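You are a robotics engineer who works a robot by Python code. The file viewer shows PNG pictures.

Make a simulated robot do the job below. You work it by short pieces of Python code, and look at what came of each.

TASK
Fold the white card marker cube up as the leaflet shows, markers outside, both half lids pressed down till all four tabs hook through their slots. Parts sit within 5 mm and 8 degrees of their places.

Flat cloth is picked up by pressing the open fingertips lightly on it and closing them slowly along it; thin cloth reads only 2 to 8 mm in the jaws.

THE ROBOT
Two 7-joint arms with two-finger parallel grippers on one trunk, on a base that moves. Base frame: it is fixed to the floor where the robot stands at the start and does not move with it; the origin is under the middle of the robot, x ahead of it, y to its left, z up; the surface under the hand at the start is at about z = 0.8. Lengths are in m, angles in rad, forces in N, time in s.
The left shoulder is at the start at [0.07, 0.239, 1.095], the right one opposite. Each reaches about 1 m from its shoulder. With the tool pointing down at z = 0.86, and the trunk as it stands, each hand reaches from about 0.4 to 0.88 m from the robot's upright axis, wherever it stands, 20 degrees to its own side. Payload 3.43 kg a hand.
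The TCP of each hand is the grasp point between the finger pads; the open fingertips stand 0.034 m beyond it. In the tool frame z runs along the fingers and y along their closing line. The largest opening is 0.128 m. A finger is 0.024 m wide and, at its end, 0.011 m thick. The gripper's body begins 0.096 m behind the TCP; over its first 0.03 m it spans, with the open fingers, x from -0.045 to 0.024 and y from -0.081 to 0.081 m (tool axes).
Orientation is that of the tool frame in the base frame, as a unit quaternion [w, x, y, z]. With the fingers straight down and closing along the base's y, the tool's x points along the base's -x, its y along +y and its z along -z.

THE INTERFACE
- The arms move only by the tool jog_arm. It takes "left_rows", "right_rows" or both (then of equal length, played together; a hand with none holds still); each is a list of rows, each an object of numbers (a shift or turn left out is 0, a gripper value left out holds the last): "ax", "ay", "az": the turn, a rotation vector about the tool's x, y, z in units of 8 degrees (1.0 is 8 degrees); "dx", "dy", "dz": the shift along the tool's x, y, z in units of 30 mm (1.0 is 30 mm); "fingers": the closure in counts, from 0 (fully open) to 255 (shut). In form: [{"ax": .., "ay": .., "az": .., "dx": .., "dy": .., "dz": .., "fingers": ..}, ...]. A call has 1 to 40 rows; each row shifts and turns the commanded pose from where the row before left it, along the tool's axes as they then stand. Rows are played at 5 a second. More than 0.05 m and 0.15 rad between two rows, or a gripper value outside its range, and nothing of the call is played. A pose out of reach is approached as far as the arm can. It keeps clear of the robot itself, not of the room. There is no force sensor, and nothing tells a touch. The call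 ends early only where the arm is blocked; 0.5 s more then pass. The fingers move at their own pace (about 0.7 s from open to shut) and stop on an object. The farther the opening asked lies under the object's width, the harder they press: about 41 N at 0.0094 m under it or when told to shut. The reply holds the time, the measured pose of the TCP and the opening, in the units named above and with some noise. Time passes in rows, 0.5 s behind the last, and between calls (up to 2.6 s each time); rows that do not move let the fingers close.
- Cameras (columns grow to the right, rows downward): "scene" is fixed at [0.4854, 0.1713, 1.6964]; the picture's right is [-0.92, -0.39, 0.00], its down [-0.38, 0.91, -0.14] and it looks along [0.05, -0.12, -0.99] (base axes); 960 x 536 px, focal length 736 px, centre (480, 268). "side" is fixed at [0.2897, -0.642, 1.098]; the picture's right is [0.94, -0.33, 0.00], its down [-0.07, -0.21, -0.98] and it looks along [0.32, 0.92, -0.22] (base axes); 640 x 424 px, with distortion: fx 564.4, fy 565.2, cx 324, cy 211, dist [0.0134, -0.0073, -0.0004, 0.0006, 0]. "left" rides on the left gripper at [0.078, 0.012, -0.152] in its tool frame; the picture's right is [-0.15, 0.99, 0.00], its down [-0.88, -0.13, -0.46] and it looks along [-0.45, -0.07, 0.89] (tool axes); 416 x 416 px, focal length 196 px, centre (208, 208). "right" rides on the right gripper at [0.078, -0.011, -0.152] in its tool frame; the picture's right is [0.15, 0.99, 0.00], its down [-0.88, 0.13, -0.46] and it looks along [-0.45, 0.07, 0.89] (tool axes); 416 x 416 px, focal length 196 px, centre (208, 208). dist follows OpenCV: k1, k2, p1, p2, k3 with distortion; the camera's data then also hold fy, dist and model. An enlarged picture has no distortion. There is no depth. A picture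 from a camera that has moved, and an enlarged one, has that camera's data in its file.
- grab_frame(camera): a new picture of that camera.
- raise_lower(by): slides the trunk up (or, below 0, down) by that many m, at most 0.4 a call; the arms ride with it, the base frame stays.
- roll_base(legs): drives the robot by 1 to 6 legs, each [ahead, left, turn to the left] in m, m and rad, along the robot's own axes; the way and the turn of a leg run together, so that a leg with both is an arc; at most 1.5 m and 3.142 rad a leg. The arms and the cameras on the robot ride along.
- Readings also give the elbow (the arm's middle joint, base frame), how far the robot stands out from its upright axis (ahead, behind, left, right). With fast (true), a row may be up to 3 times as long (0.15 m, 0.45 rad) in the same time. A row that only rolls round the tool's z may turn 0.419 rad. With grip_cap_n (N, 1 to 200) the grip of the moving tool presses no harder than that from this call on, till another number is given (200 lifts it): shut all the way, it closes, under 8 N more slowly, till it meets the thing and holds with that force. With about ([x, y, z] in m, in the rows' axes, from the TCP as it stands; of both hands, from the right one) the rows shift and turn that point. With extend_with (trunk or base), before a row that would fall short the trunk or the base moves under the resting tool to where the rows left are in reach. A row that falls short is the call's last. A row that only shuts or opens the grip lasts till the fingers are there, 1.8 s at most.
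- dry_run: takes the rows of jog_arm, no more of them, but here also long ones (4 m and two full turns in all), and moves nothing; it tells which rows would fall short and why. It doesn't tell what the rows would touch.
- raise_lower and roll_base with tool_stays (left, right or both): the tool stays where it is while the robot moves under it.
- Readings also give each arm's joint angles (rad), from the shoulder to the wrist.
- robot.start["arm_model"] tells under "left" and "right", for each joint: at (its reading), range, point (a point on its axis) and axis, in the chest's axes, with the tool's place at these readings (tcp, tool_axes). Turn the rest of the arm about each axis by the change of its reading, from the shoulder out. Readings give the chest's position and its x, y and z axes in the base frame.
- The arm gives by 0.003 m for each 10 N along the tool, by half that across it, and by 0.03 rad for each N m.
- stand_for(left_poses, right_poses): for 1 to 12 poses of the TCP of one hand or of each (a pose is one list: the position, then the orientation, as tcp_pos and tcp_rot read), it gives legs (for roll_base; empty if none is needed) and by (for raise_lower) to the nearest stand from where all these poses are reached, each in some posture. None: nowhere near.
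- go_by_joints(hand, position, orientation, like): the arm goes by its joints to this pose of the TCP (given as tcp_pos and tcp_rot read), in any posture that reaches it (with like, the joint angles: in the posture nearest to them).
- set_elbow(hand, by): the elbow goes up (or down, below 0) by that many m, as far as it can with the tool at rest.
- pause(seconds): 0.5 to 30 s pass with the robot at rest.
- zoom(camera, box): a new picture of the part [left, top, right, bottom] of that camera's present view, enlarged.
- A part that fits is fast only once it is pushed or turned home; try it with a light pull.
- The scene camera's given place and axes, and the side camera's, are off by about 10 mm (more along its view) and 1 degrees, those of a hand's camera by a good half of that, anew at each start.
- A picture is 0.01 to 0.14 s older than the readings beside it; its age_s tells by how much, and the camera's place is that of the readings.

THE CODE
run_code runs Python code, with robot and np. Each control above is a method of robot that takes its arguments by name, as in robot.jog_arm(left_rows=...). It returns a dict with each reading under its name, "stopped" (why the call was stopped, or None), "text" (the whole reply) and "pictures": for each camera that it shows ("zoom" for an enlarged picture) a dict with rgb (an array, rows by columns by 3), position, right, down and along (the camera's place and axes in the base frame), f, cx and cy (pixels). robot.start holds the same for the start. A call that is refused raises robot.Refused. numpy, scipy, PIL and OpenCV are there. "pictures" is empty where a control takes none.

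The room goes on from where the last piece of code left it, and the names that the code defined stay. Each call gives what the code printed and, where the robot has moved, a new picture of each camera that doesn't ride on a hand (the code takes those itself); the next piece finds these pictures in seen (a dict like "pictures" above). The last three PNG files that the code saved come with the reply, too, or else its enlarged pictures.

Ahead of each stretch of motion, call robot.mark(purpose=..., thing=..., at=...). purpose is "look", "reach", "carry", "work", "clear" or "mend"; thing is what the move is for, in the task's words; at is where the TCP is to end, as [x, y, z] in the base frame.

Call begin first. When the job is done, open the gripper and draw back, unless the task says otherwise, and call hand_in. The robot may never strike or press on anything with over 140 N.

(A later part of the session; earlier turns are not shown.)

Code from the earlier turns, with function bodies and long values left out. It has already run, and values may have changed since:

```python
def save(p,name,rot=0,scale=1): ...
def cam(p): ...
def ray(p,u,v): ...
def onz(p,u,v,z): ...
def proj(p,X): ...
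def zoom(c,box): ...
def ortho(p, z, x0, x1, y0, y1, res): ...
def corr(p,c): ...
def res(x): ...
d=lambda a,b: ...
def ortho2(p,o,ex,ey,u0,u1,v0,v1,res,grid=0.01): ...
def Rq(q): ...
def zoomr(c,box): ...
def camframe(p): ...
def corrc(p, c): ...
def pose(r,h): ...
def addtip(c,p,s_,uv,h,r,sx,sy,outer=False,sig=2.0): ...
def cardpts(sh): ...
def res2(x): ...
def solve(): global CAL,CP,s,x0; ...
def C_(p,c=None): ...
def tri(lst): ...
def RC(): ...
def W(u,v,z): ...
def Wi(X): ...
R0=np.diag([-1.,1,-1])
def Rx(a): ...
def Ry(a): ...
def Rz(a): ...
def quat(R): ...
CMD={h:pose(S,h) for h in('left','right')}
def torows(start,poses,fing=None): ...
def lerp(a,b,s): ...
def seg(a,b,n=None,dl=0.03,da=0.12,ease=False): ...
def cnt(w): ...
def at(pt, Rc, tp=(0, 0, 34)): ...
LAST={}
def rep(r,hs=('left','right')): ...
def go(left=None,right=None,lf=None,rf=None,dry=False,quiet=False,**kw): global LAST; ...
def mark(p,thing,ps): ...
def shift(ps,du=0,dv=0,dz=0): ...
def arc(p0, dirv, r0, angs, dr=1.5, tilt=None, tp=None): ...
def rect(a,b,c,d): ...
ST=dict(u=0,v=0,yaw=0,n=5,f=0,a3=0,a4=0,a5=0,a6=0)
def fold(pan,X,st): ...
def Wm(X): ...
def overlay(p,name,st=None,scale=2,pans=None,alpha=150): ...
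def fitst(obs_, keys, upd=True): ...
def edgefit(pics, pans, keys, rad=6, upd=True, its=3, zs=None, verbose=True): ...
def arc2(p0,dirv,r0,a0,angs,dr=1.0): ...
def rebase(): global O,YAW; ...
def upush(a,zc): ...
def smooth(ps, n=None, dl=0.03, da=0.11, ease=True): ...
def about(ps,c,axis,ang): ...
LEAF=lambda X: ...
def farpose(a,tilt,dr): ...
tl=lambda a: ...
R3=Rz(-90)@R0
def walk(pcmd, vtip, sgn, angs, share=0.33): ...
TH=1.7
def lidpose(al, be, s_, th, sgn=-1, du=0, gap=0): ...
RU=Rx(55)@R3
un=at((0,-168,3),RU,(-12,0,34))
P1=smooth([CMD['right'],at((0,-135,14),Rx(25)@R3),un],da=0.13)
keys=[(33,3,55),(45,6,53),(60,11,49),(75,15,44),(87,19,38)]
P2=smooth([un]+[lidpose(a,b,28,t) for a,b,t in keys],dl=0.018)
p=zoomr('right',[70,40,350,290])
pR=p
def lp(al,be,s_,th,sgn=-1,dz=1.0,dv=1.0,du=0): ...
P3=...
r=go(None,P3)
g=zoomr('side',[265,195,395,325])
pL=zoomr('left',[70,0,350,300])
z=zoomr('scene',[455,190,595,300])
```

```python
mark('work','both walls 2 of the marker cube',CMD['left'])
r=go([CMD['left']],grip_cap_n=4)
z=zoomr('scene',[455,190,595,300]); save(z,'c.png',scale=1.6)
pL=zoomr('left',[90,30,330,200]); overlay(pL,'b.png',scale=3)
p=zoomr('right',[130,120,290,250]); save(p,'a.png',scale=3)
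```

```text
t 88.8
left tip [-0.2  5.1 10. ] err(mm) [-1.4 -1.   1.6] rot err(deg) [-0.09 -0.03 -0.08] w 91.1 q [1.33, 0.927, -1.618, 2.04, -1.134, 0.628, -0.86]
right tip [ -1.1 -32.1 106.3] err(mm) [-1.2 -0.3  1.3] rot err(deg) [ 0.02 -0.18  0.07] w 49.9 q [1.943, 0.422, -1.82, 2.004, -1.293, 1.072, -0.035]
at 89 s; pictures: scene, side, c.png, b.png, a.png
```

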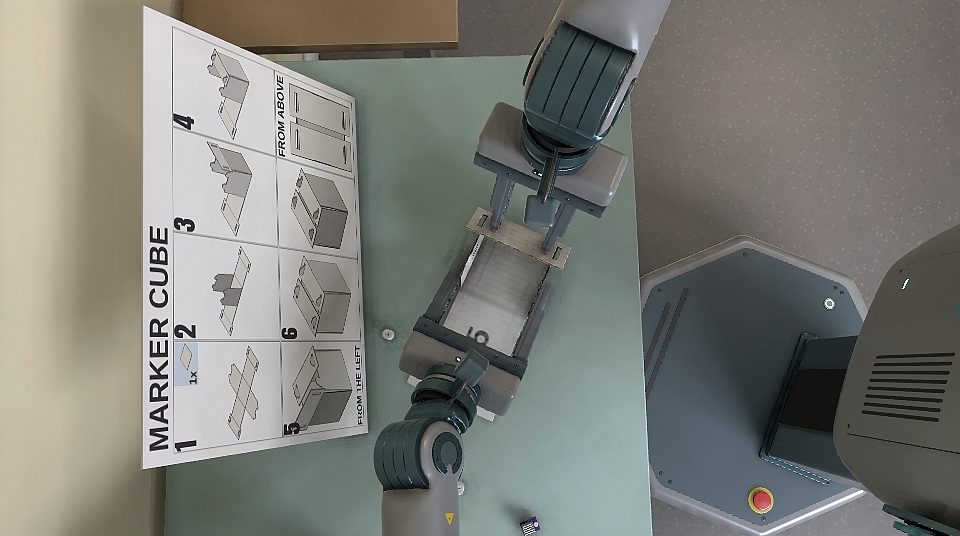

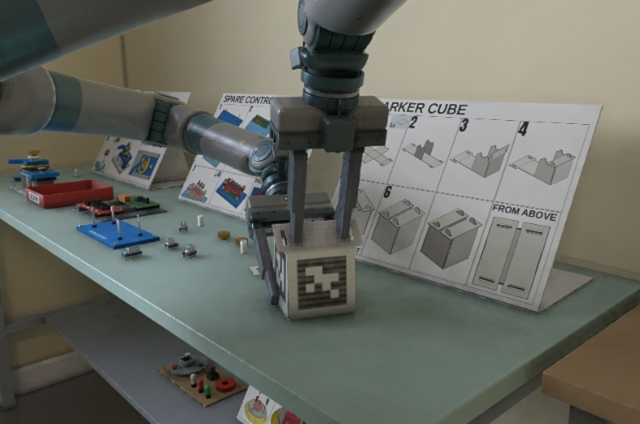

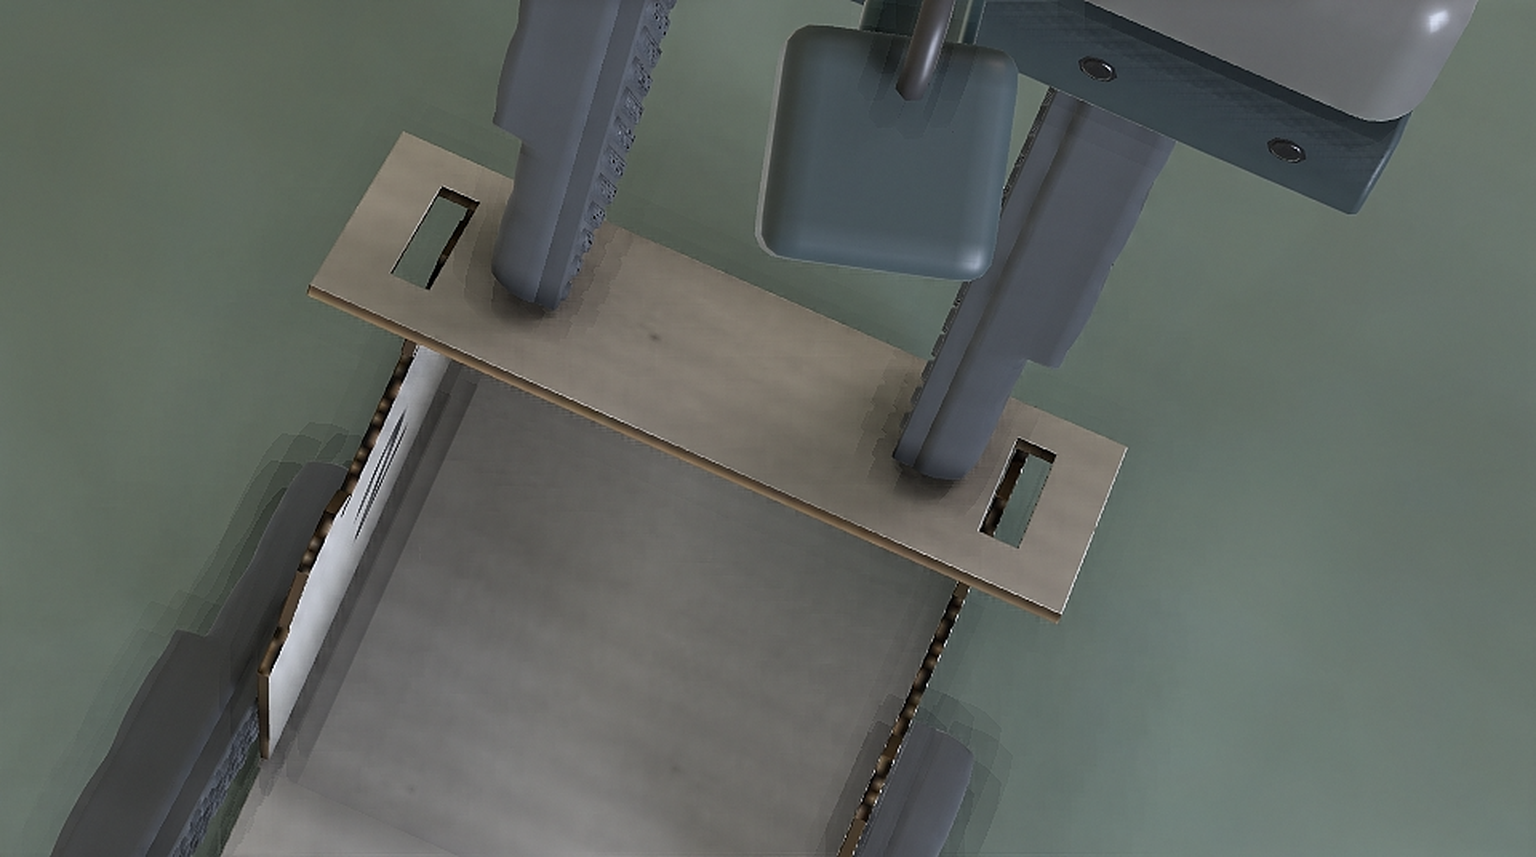

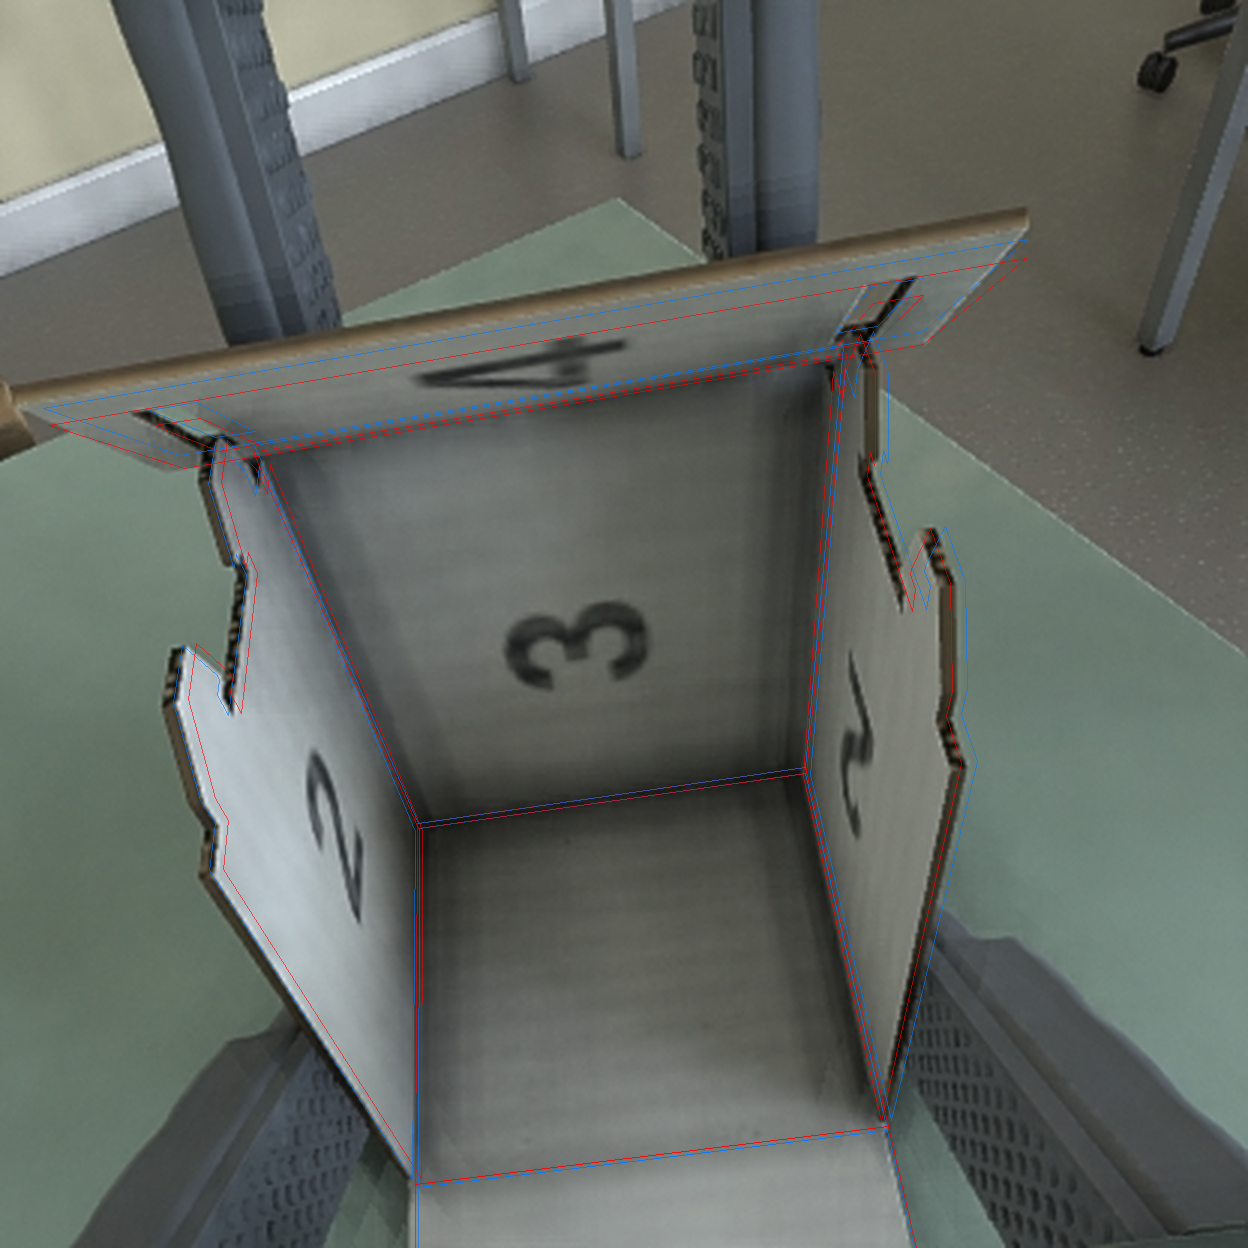

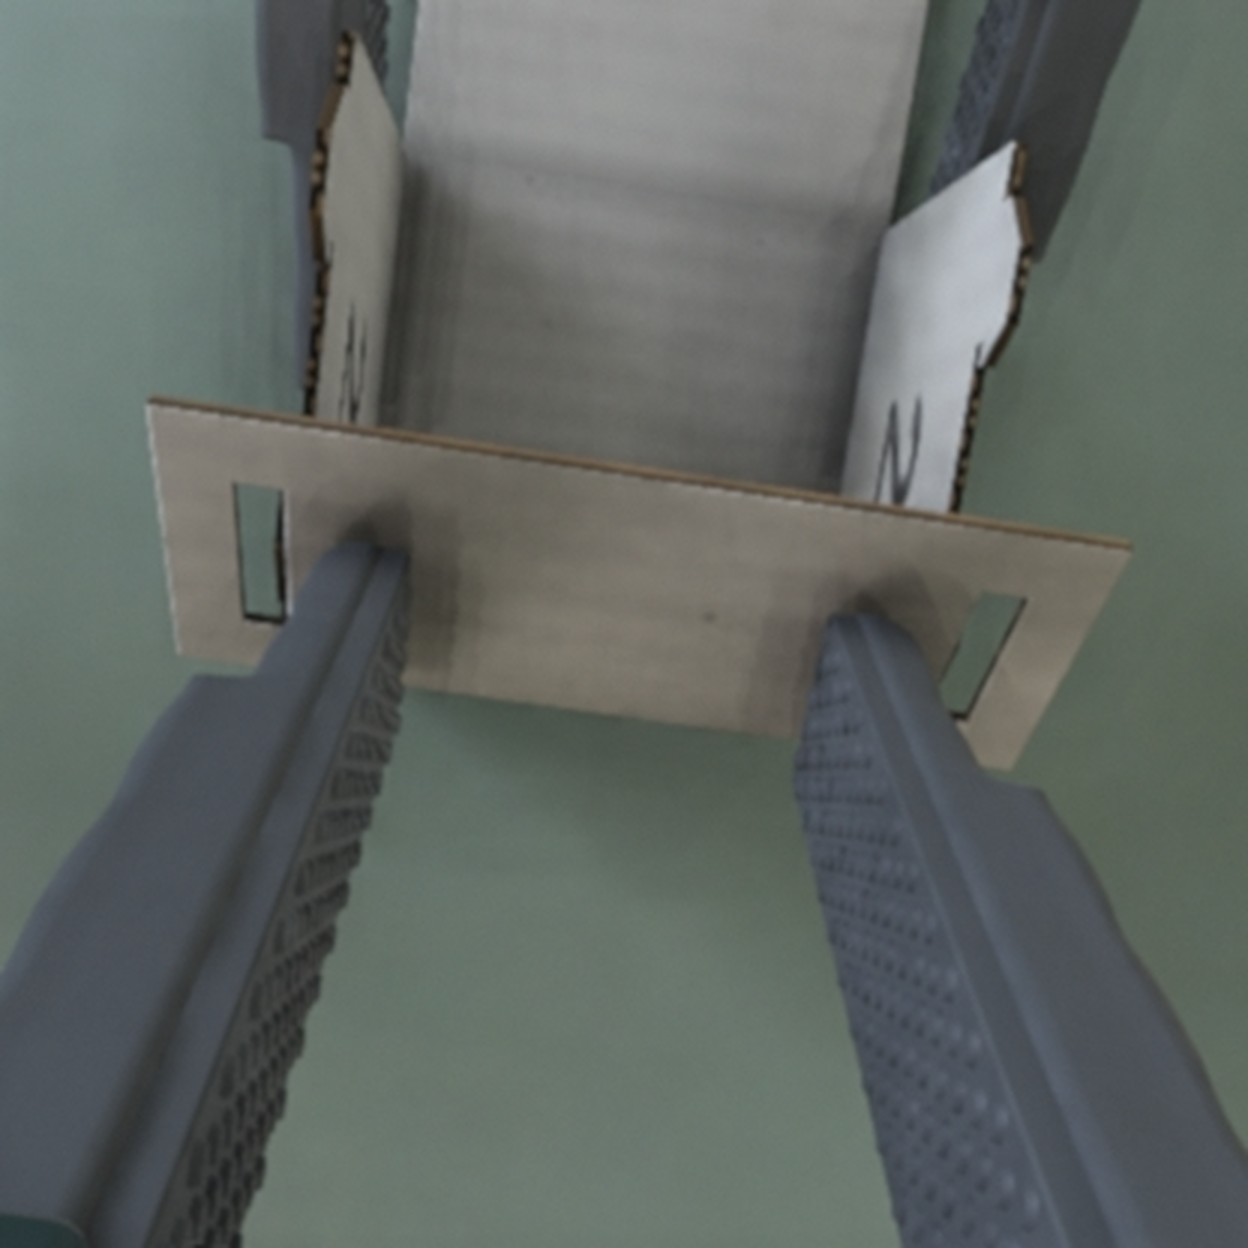

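```python
r=go([CMD['left']]*3,lf=cnt(90.9),grip_cap_n=8)
z=zoomr('scene',[455,190,595,300]); save(z,'c.png',scale=1.6)
```

```text
t 90.5
left tip [-1.5  7.5  9.7] err(mm) [-2.6  1.5  1.2] rot err(deg) [-0.27  0.07 -0.23] w 91.7 q [1.325, 0.929, -1.614, 2.039, -1.129, 0.63, -0.869]
right tip [ -0.6 -32.8 104.3] err(mm) [-0.8 -0.8 -0.7] rot err(deg) [-0.23 -0.25 -0.02] w 50.2 q [1.943, 0.419, -1.822, 2.002, -1.295, 1.073, -0.033]
at 91 s; pictures: scene, side, c.png
```

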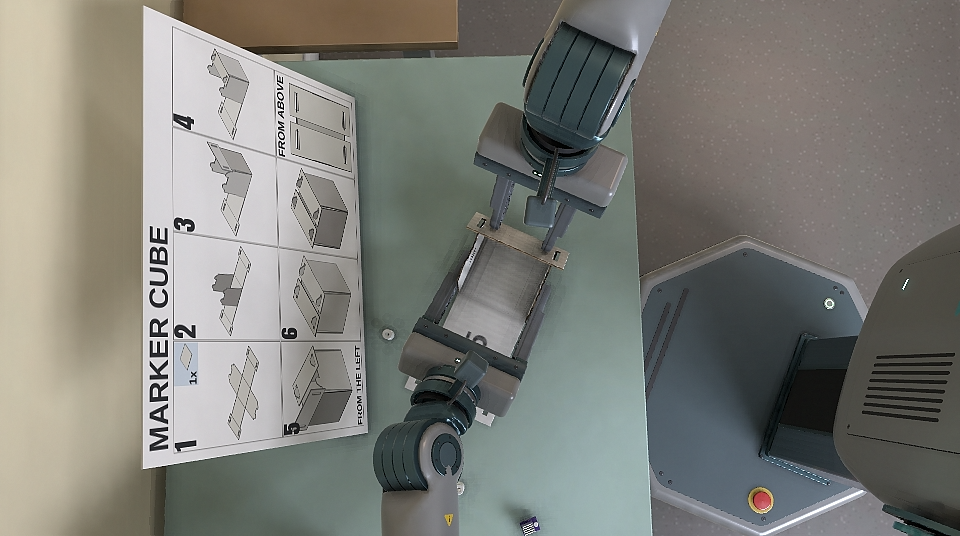

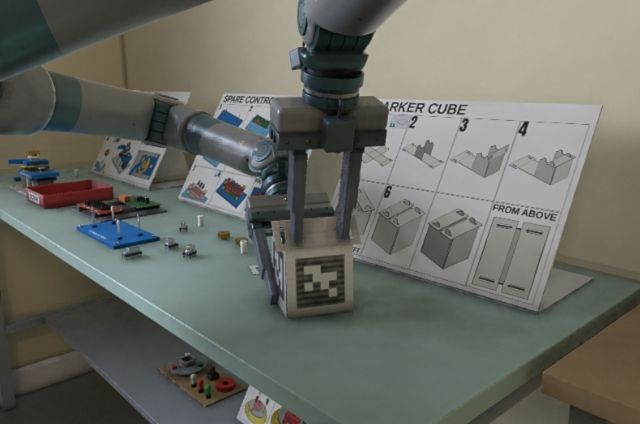

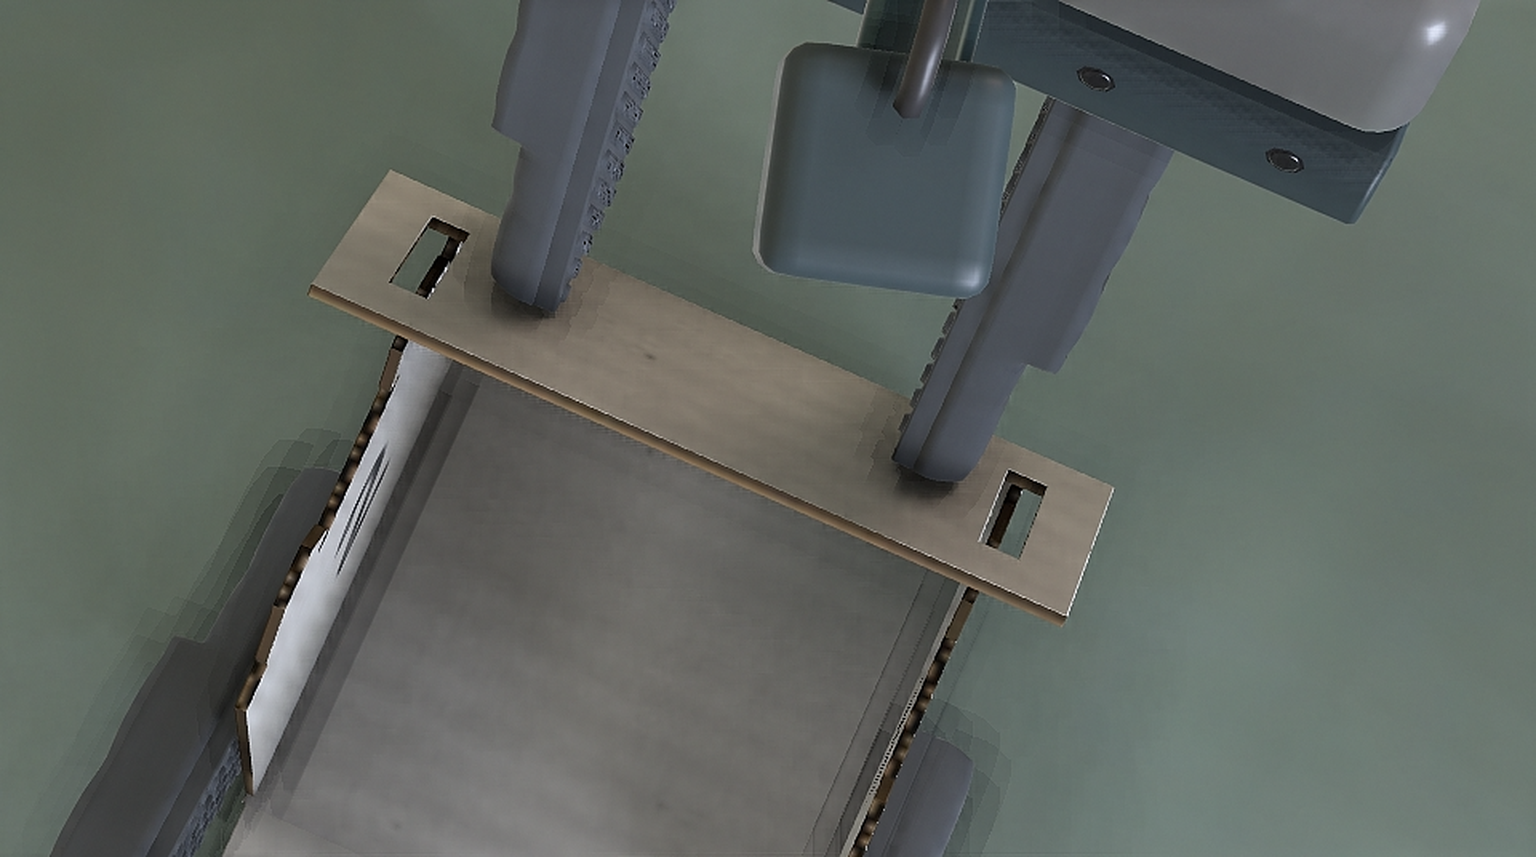

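```python
ST.update(hz=1.3,a3=93.3,a4=35,n=90.3,f=90.3,v=5.5)
_fold=fold
def fold(pan,X,st):
    X=np.array(X,float)
    if pan in'46': X=X+np.array([0,0,0])
    Y=_fold(pan,X,st)
    if pan=='4': Y=Y+st['hz']*np.array([0,0,np.sin(np.radians(st['a3']))])
    if pan=='6': Y=Y+st['hz']*np.array([0,0,np.sin(np.radians(st['a5']))])
    return Y
g=zoomr('side',[265,195,395,325]); pL=zoomr('left',[70,0,350,300])
fitst([(z,1.6,(391,170),'4',(56.8,-133.9,0)),(z,1.6,(1113,489),'4',(-56.8,-133.9,0)),(z,1.6,(311,285),'4',(56.8,-175.5,0)),(z,1.6,(1067,617),'4',(-56.8,-175.5,0)),(z,1.6,(241,709),'f',(133.4,39.3,0.85)),(z,1.6,(252,794),'f',(45,43.5,0.85))],['u','v','yaw','a3','a4'])
overlay(g,'a.png'); overlay(pL,'b.png'); overlay(z,'c.png',scale=1.6)
```

```text
{'u': np.float64(-0.63), 'v': np.float64(6.67), 'yaw': np.float64(-0.12), 'a3': np.float64(94.0), 'a4': np.float64(33.9)} res [-0.3  0.8  0.5 -0.7  0.6  0.2  0.3  0.2  0.4 -2.4 -1.8  2.1]
at 91 s; pictures: a.png, b.png, c.png
```

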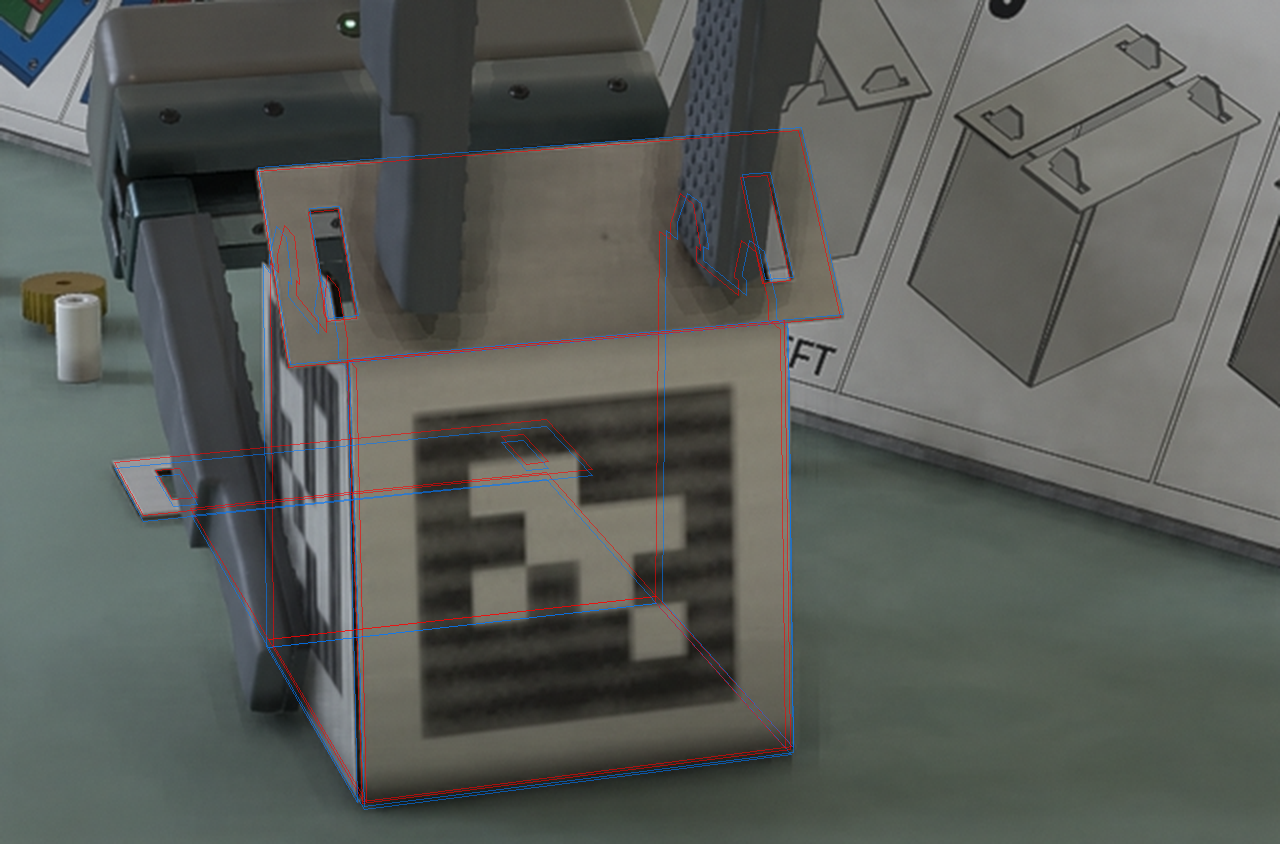

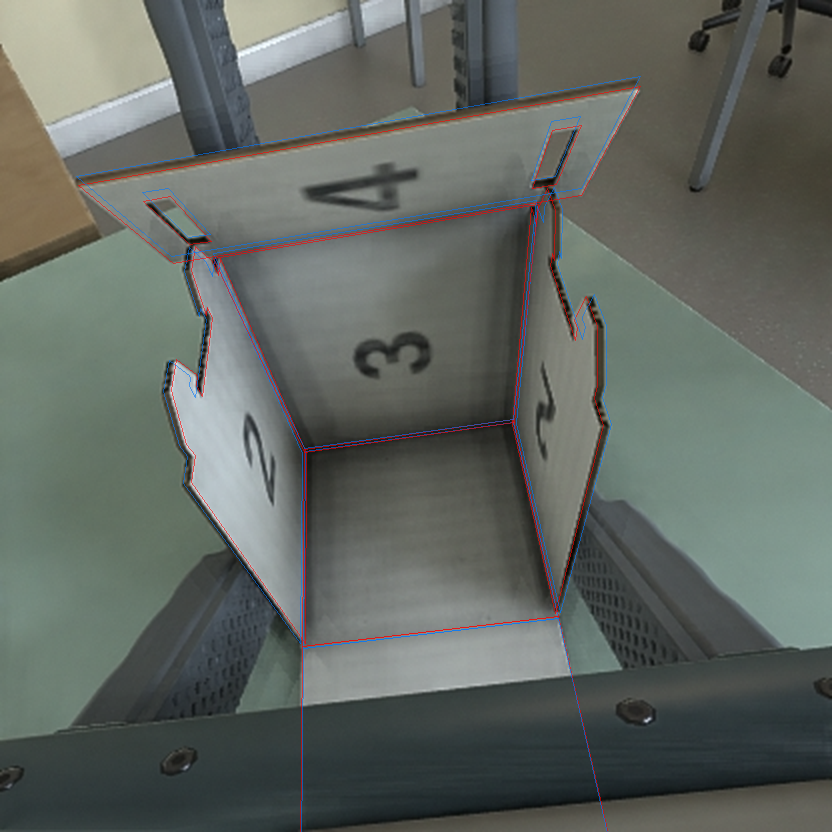

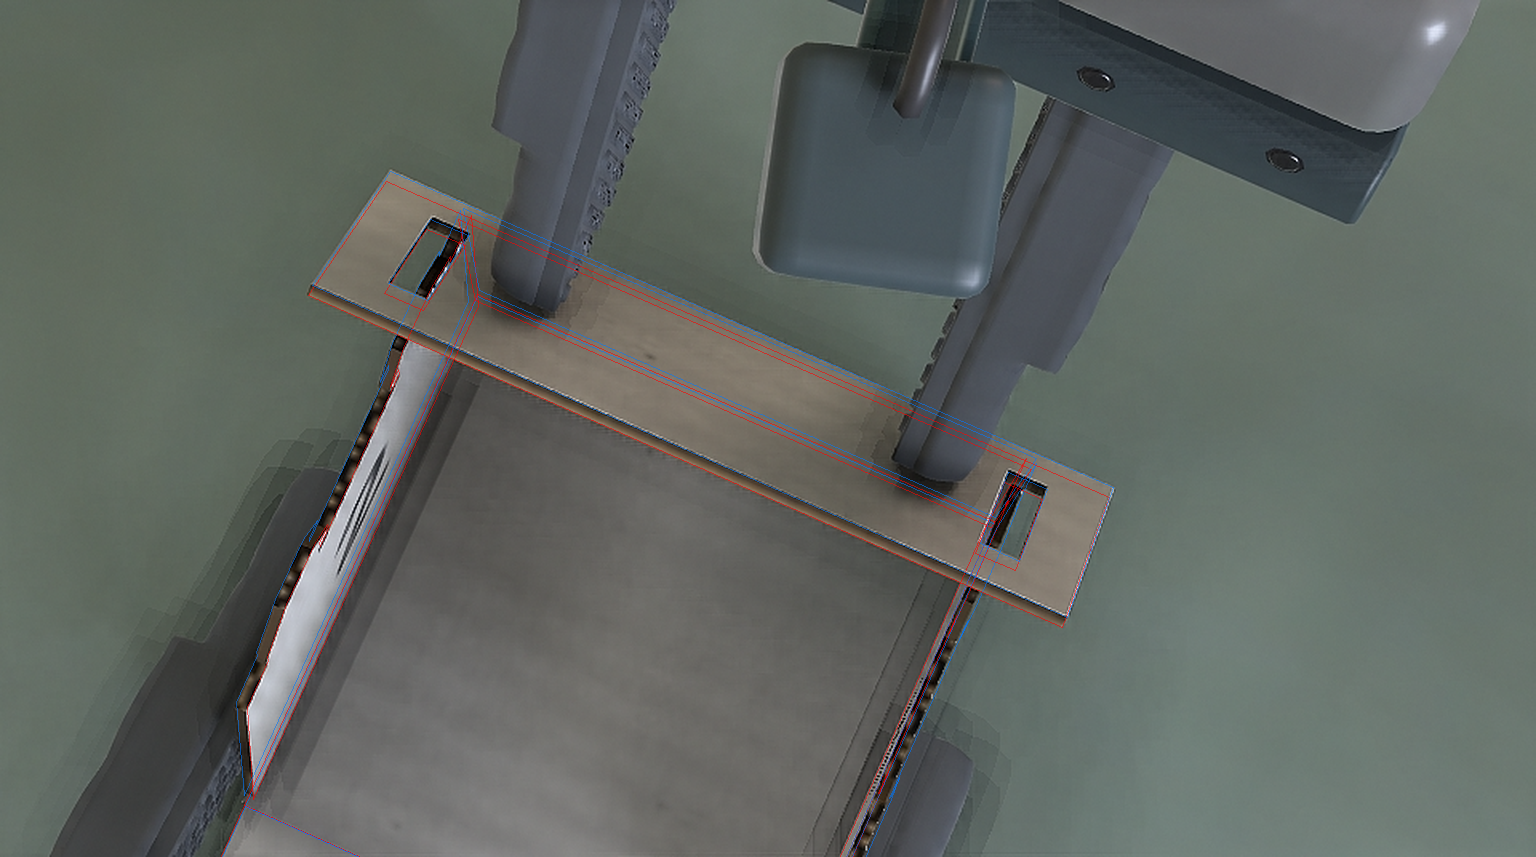

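```python
rebase()
P4=[lp(a,b,s_,t,dz=0.3,dv=0.8,du=0.8) for a,b,s_,t in((93.8,38,19.3,15.5),(93.6,45,20,14),(93.4,53,20.5,12),(93.2,60,21,10),(93,66,21.5,8),(93,70,22,7))]
mark('work','half lid 4 of the marker cube',P4[-1])
r=go(None,P4)
ST.update(a3=93,a4=70)
g=zoomr('side',[265,195,395,325]); overlay(g,'a.png',alpha=90)
pL=zoomr('left',[90,30,330,200]); save(pL,'b.png',scale=3)
z=zoomr('scene',[455,190,595,300]); overlay(z,'c.png',scale=1.6,alpha=90)
```

```text
t 94.1
left tip [-0.9  0.8  9.8] err(mm) [-2.7  1.4  1.3] rot err(deg) [-0.13  0.07 -0.23] w 91.7 q [1.325, 0.927, -1.613, 2.039, -1.131, 0.635, -0.866]
right tip [  0.6 -32.3  98.6] err(mm) [-0.2 -1.7  0.4] rot err(deg) [-0.02 -0.05 -0.02] w 50.2 q [1.97, 0.302, -1.85, 1.927, -1.262, 1.18, -0.01]
at 94 s; pictures: scene, side, a.png, b.png, c.png
```

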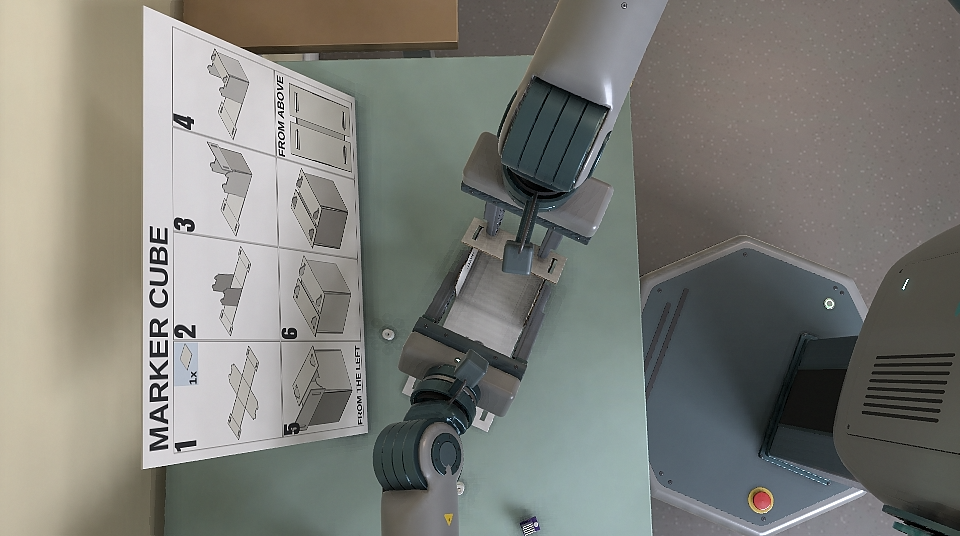

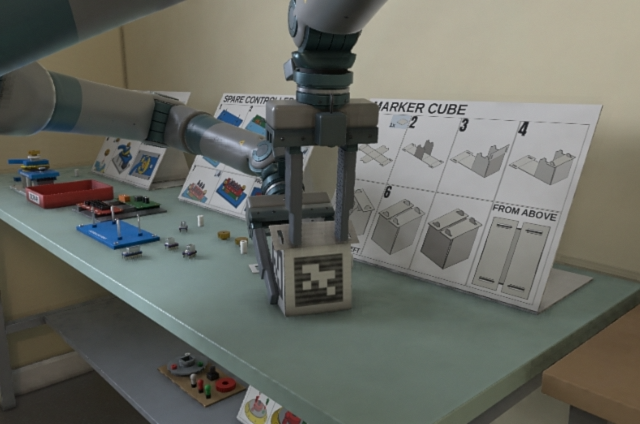

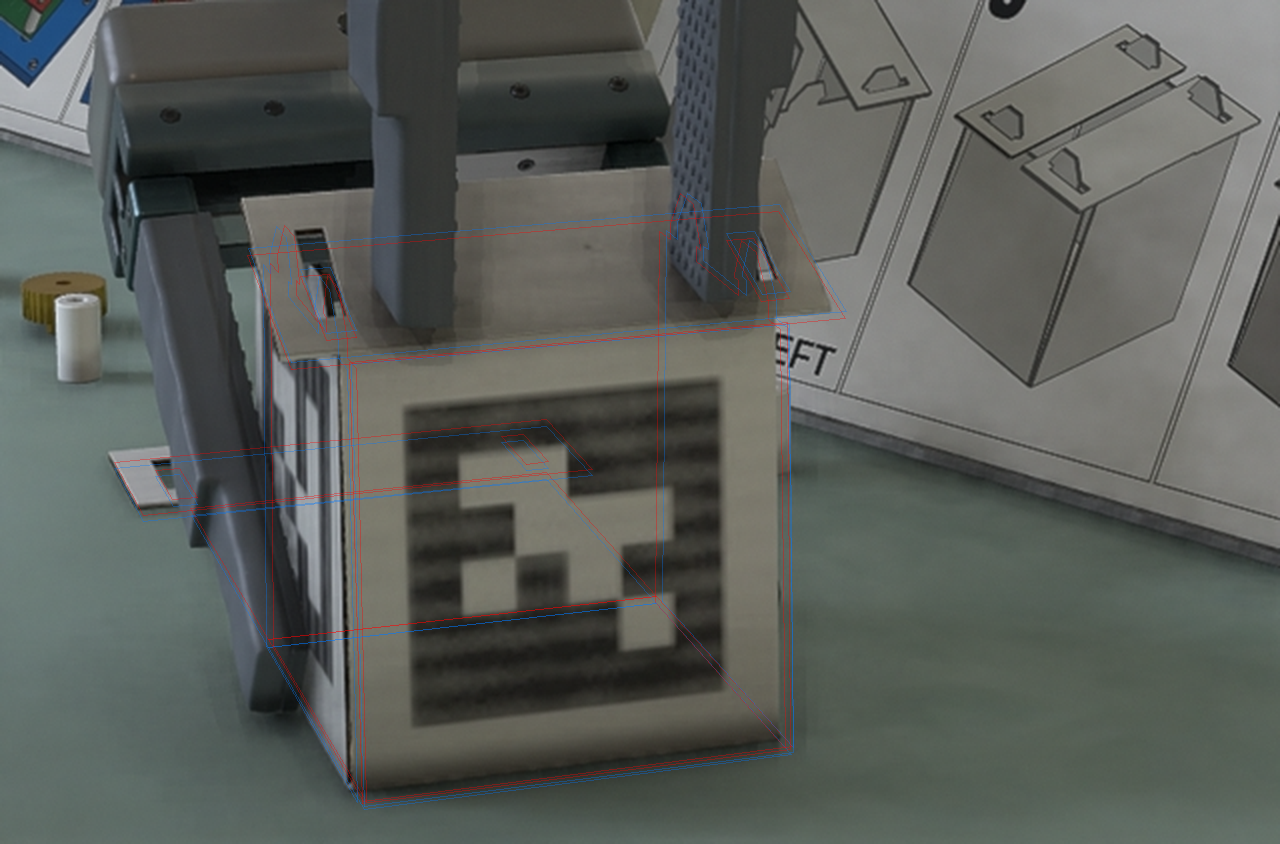

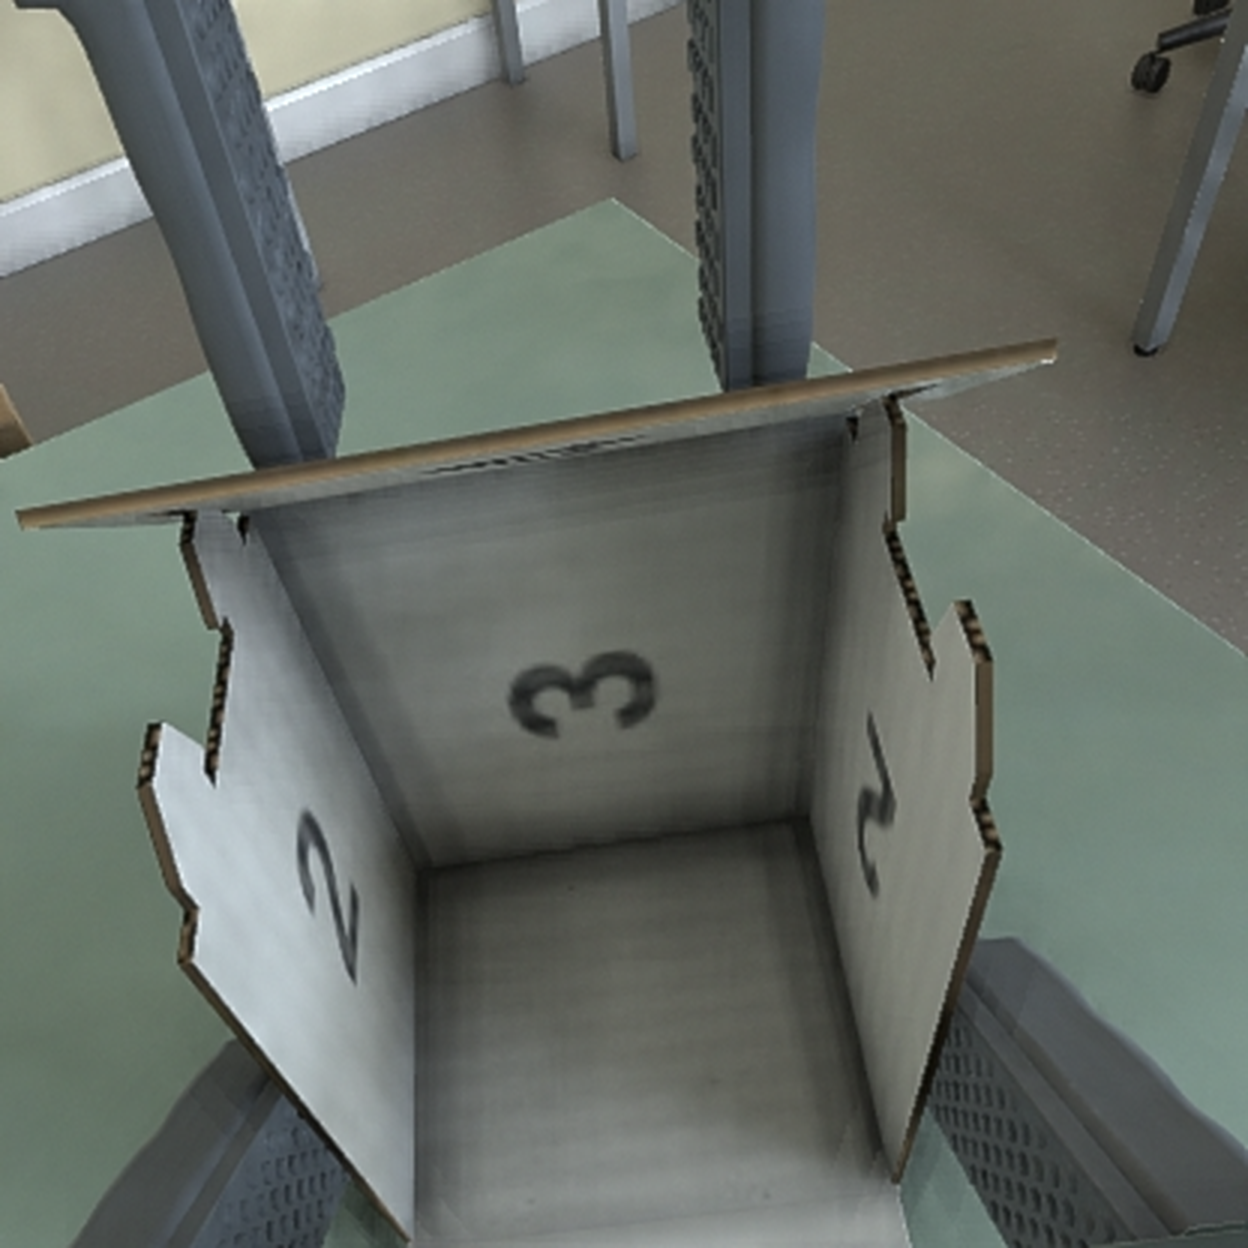

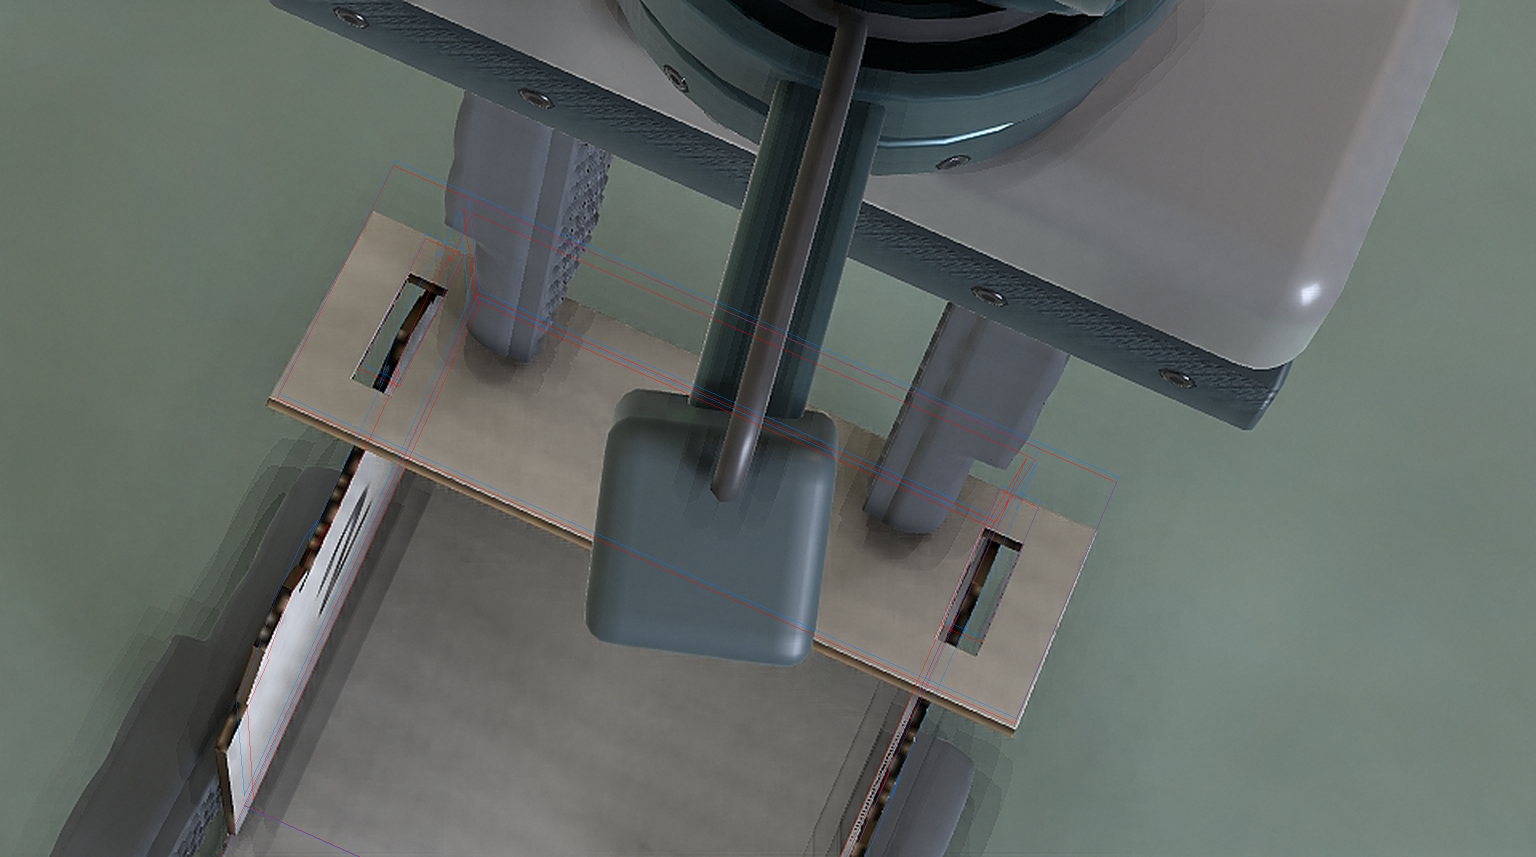

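```python
ST.update(v=6,a4=50)
fitst([(z,1.6,(374,210),'4',(56.8,-133.9,0)),(z,1.6,(1096,530),'4',(-56.8,-133.9,0)),(z,1.6,(269,398),'4',(56.8,-175.5,0)),(z,1.6,(1016,729),'4',(-56.8,-175.5,0)),(z,1.6,(222,750),'f',(133.4,39.3,0.85)),(z,1.6,(234,834),'f',(45,43.5,0.85))],['u','v','yaw','a3','a4'])
rebase()
t,R=pose(LAST,'right'); c=Wi(t+R@np.array([0.012,0,0.034])); h=fold('4',(0,-135,0.85),ST); print('corner',c,'hinge',h,np.linalg.norm((c-h)[1:]))
mark('mend','both walls 2 of the marker cube',CMD['left'])
r=go([CMD['left']]*2,lf=cnt(84),grip_cap_n=6)
s0=np.linalg.norm((c-h)[1:]); b0=ST['a4']; a0=ST['a3']
P5=[lp(a0,b0-db,s_,t,dz=0.0,dv=1.2,du=0.5) for db,s_,t in((4,s0+2,7),(6,s0+6,7),(6,s0+10,7),(5,28,7),(3,30,7),(0,30,7))]
mark('work','half lid 4 of the marker cube',P5[-1])
r=go(None,P5)
g=zoomr('side',[265,195,395,325]); overlay(g,'a.png',alpha=90)
pL=zoomr('left',[90,30,330,200]); save(pL,'b.png',scale=3)
z=zoomr('scene',[450,195,590,305]); overlay(z,'c.png',scale=1.6,alpha=90)
```

```text
{'u': np.float64(-0.11), 'v': np.float64(6.77), 'yaw': np.float64(-0.1), 'a3': np.float64(93.85), 'a4': np.float64(52.44)} res [-0.3  0.5  0.8 -0.3 -0.  -0.   0.3  0.2  0.4 -1.4 -1.3  1.2]
corner [  0.75433505 -27.16795939 100.00928684] hinge [  0.         -38.94986987  91.94347308] 14.27833205735071
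t 94.7
left tip [-0.8 -6.   9.8] err(mm) [-2.7  1.3  1.3] rot err(deg) [-0.13  0.07 -0.23] w 91.7 q [1.325, 0.929, -1.611, 2.039, -1.131, 0.635, -0.867]
right tip [  0.8 -39.   98.6] err(mm) [-0.2 -1.7  0.4] rot err(deg) [ 0.06 -0.13 -0.02] w 50.2 q [1.97, 0.302, -1.85, 1.927, -1.262, 1.18, -0.009]
t 96.2
left tip [-0.7 -6.1  9.7] err(mm) [-2.6  1.4  1.2] rot err(deg) [-0.27  0.07 -0.23] w 91.4 q [1.321, 0.927, -1.611, 2.037, -1.131, 0.634, -0.871]
right tip [  0.3 -26.9 109. ] err(mm) [-0.3 -1.8  1.1] rot err(deg) [ 0.06 -0.13  0.08] w 50.2 q [1.984, 0.272, -1.843, 1.902, -1.239, 1.182, -0.009]
at 96 s; pictures: scene, side, a.png, b.png, c.png
```

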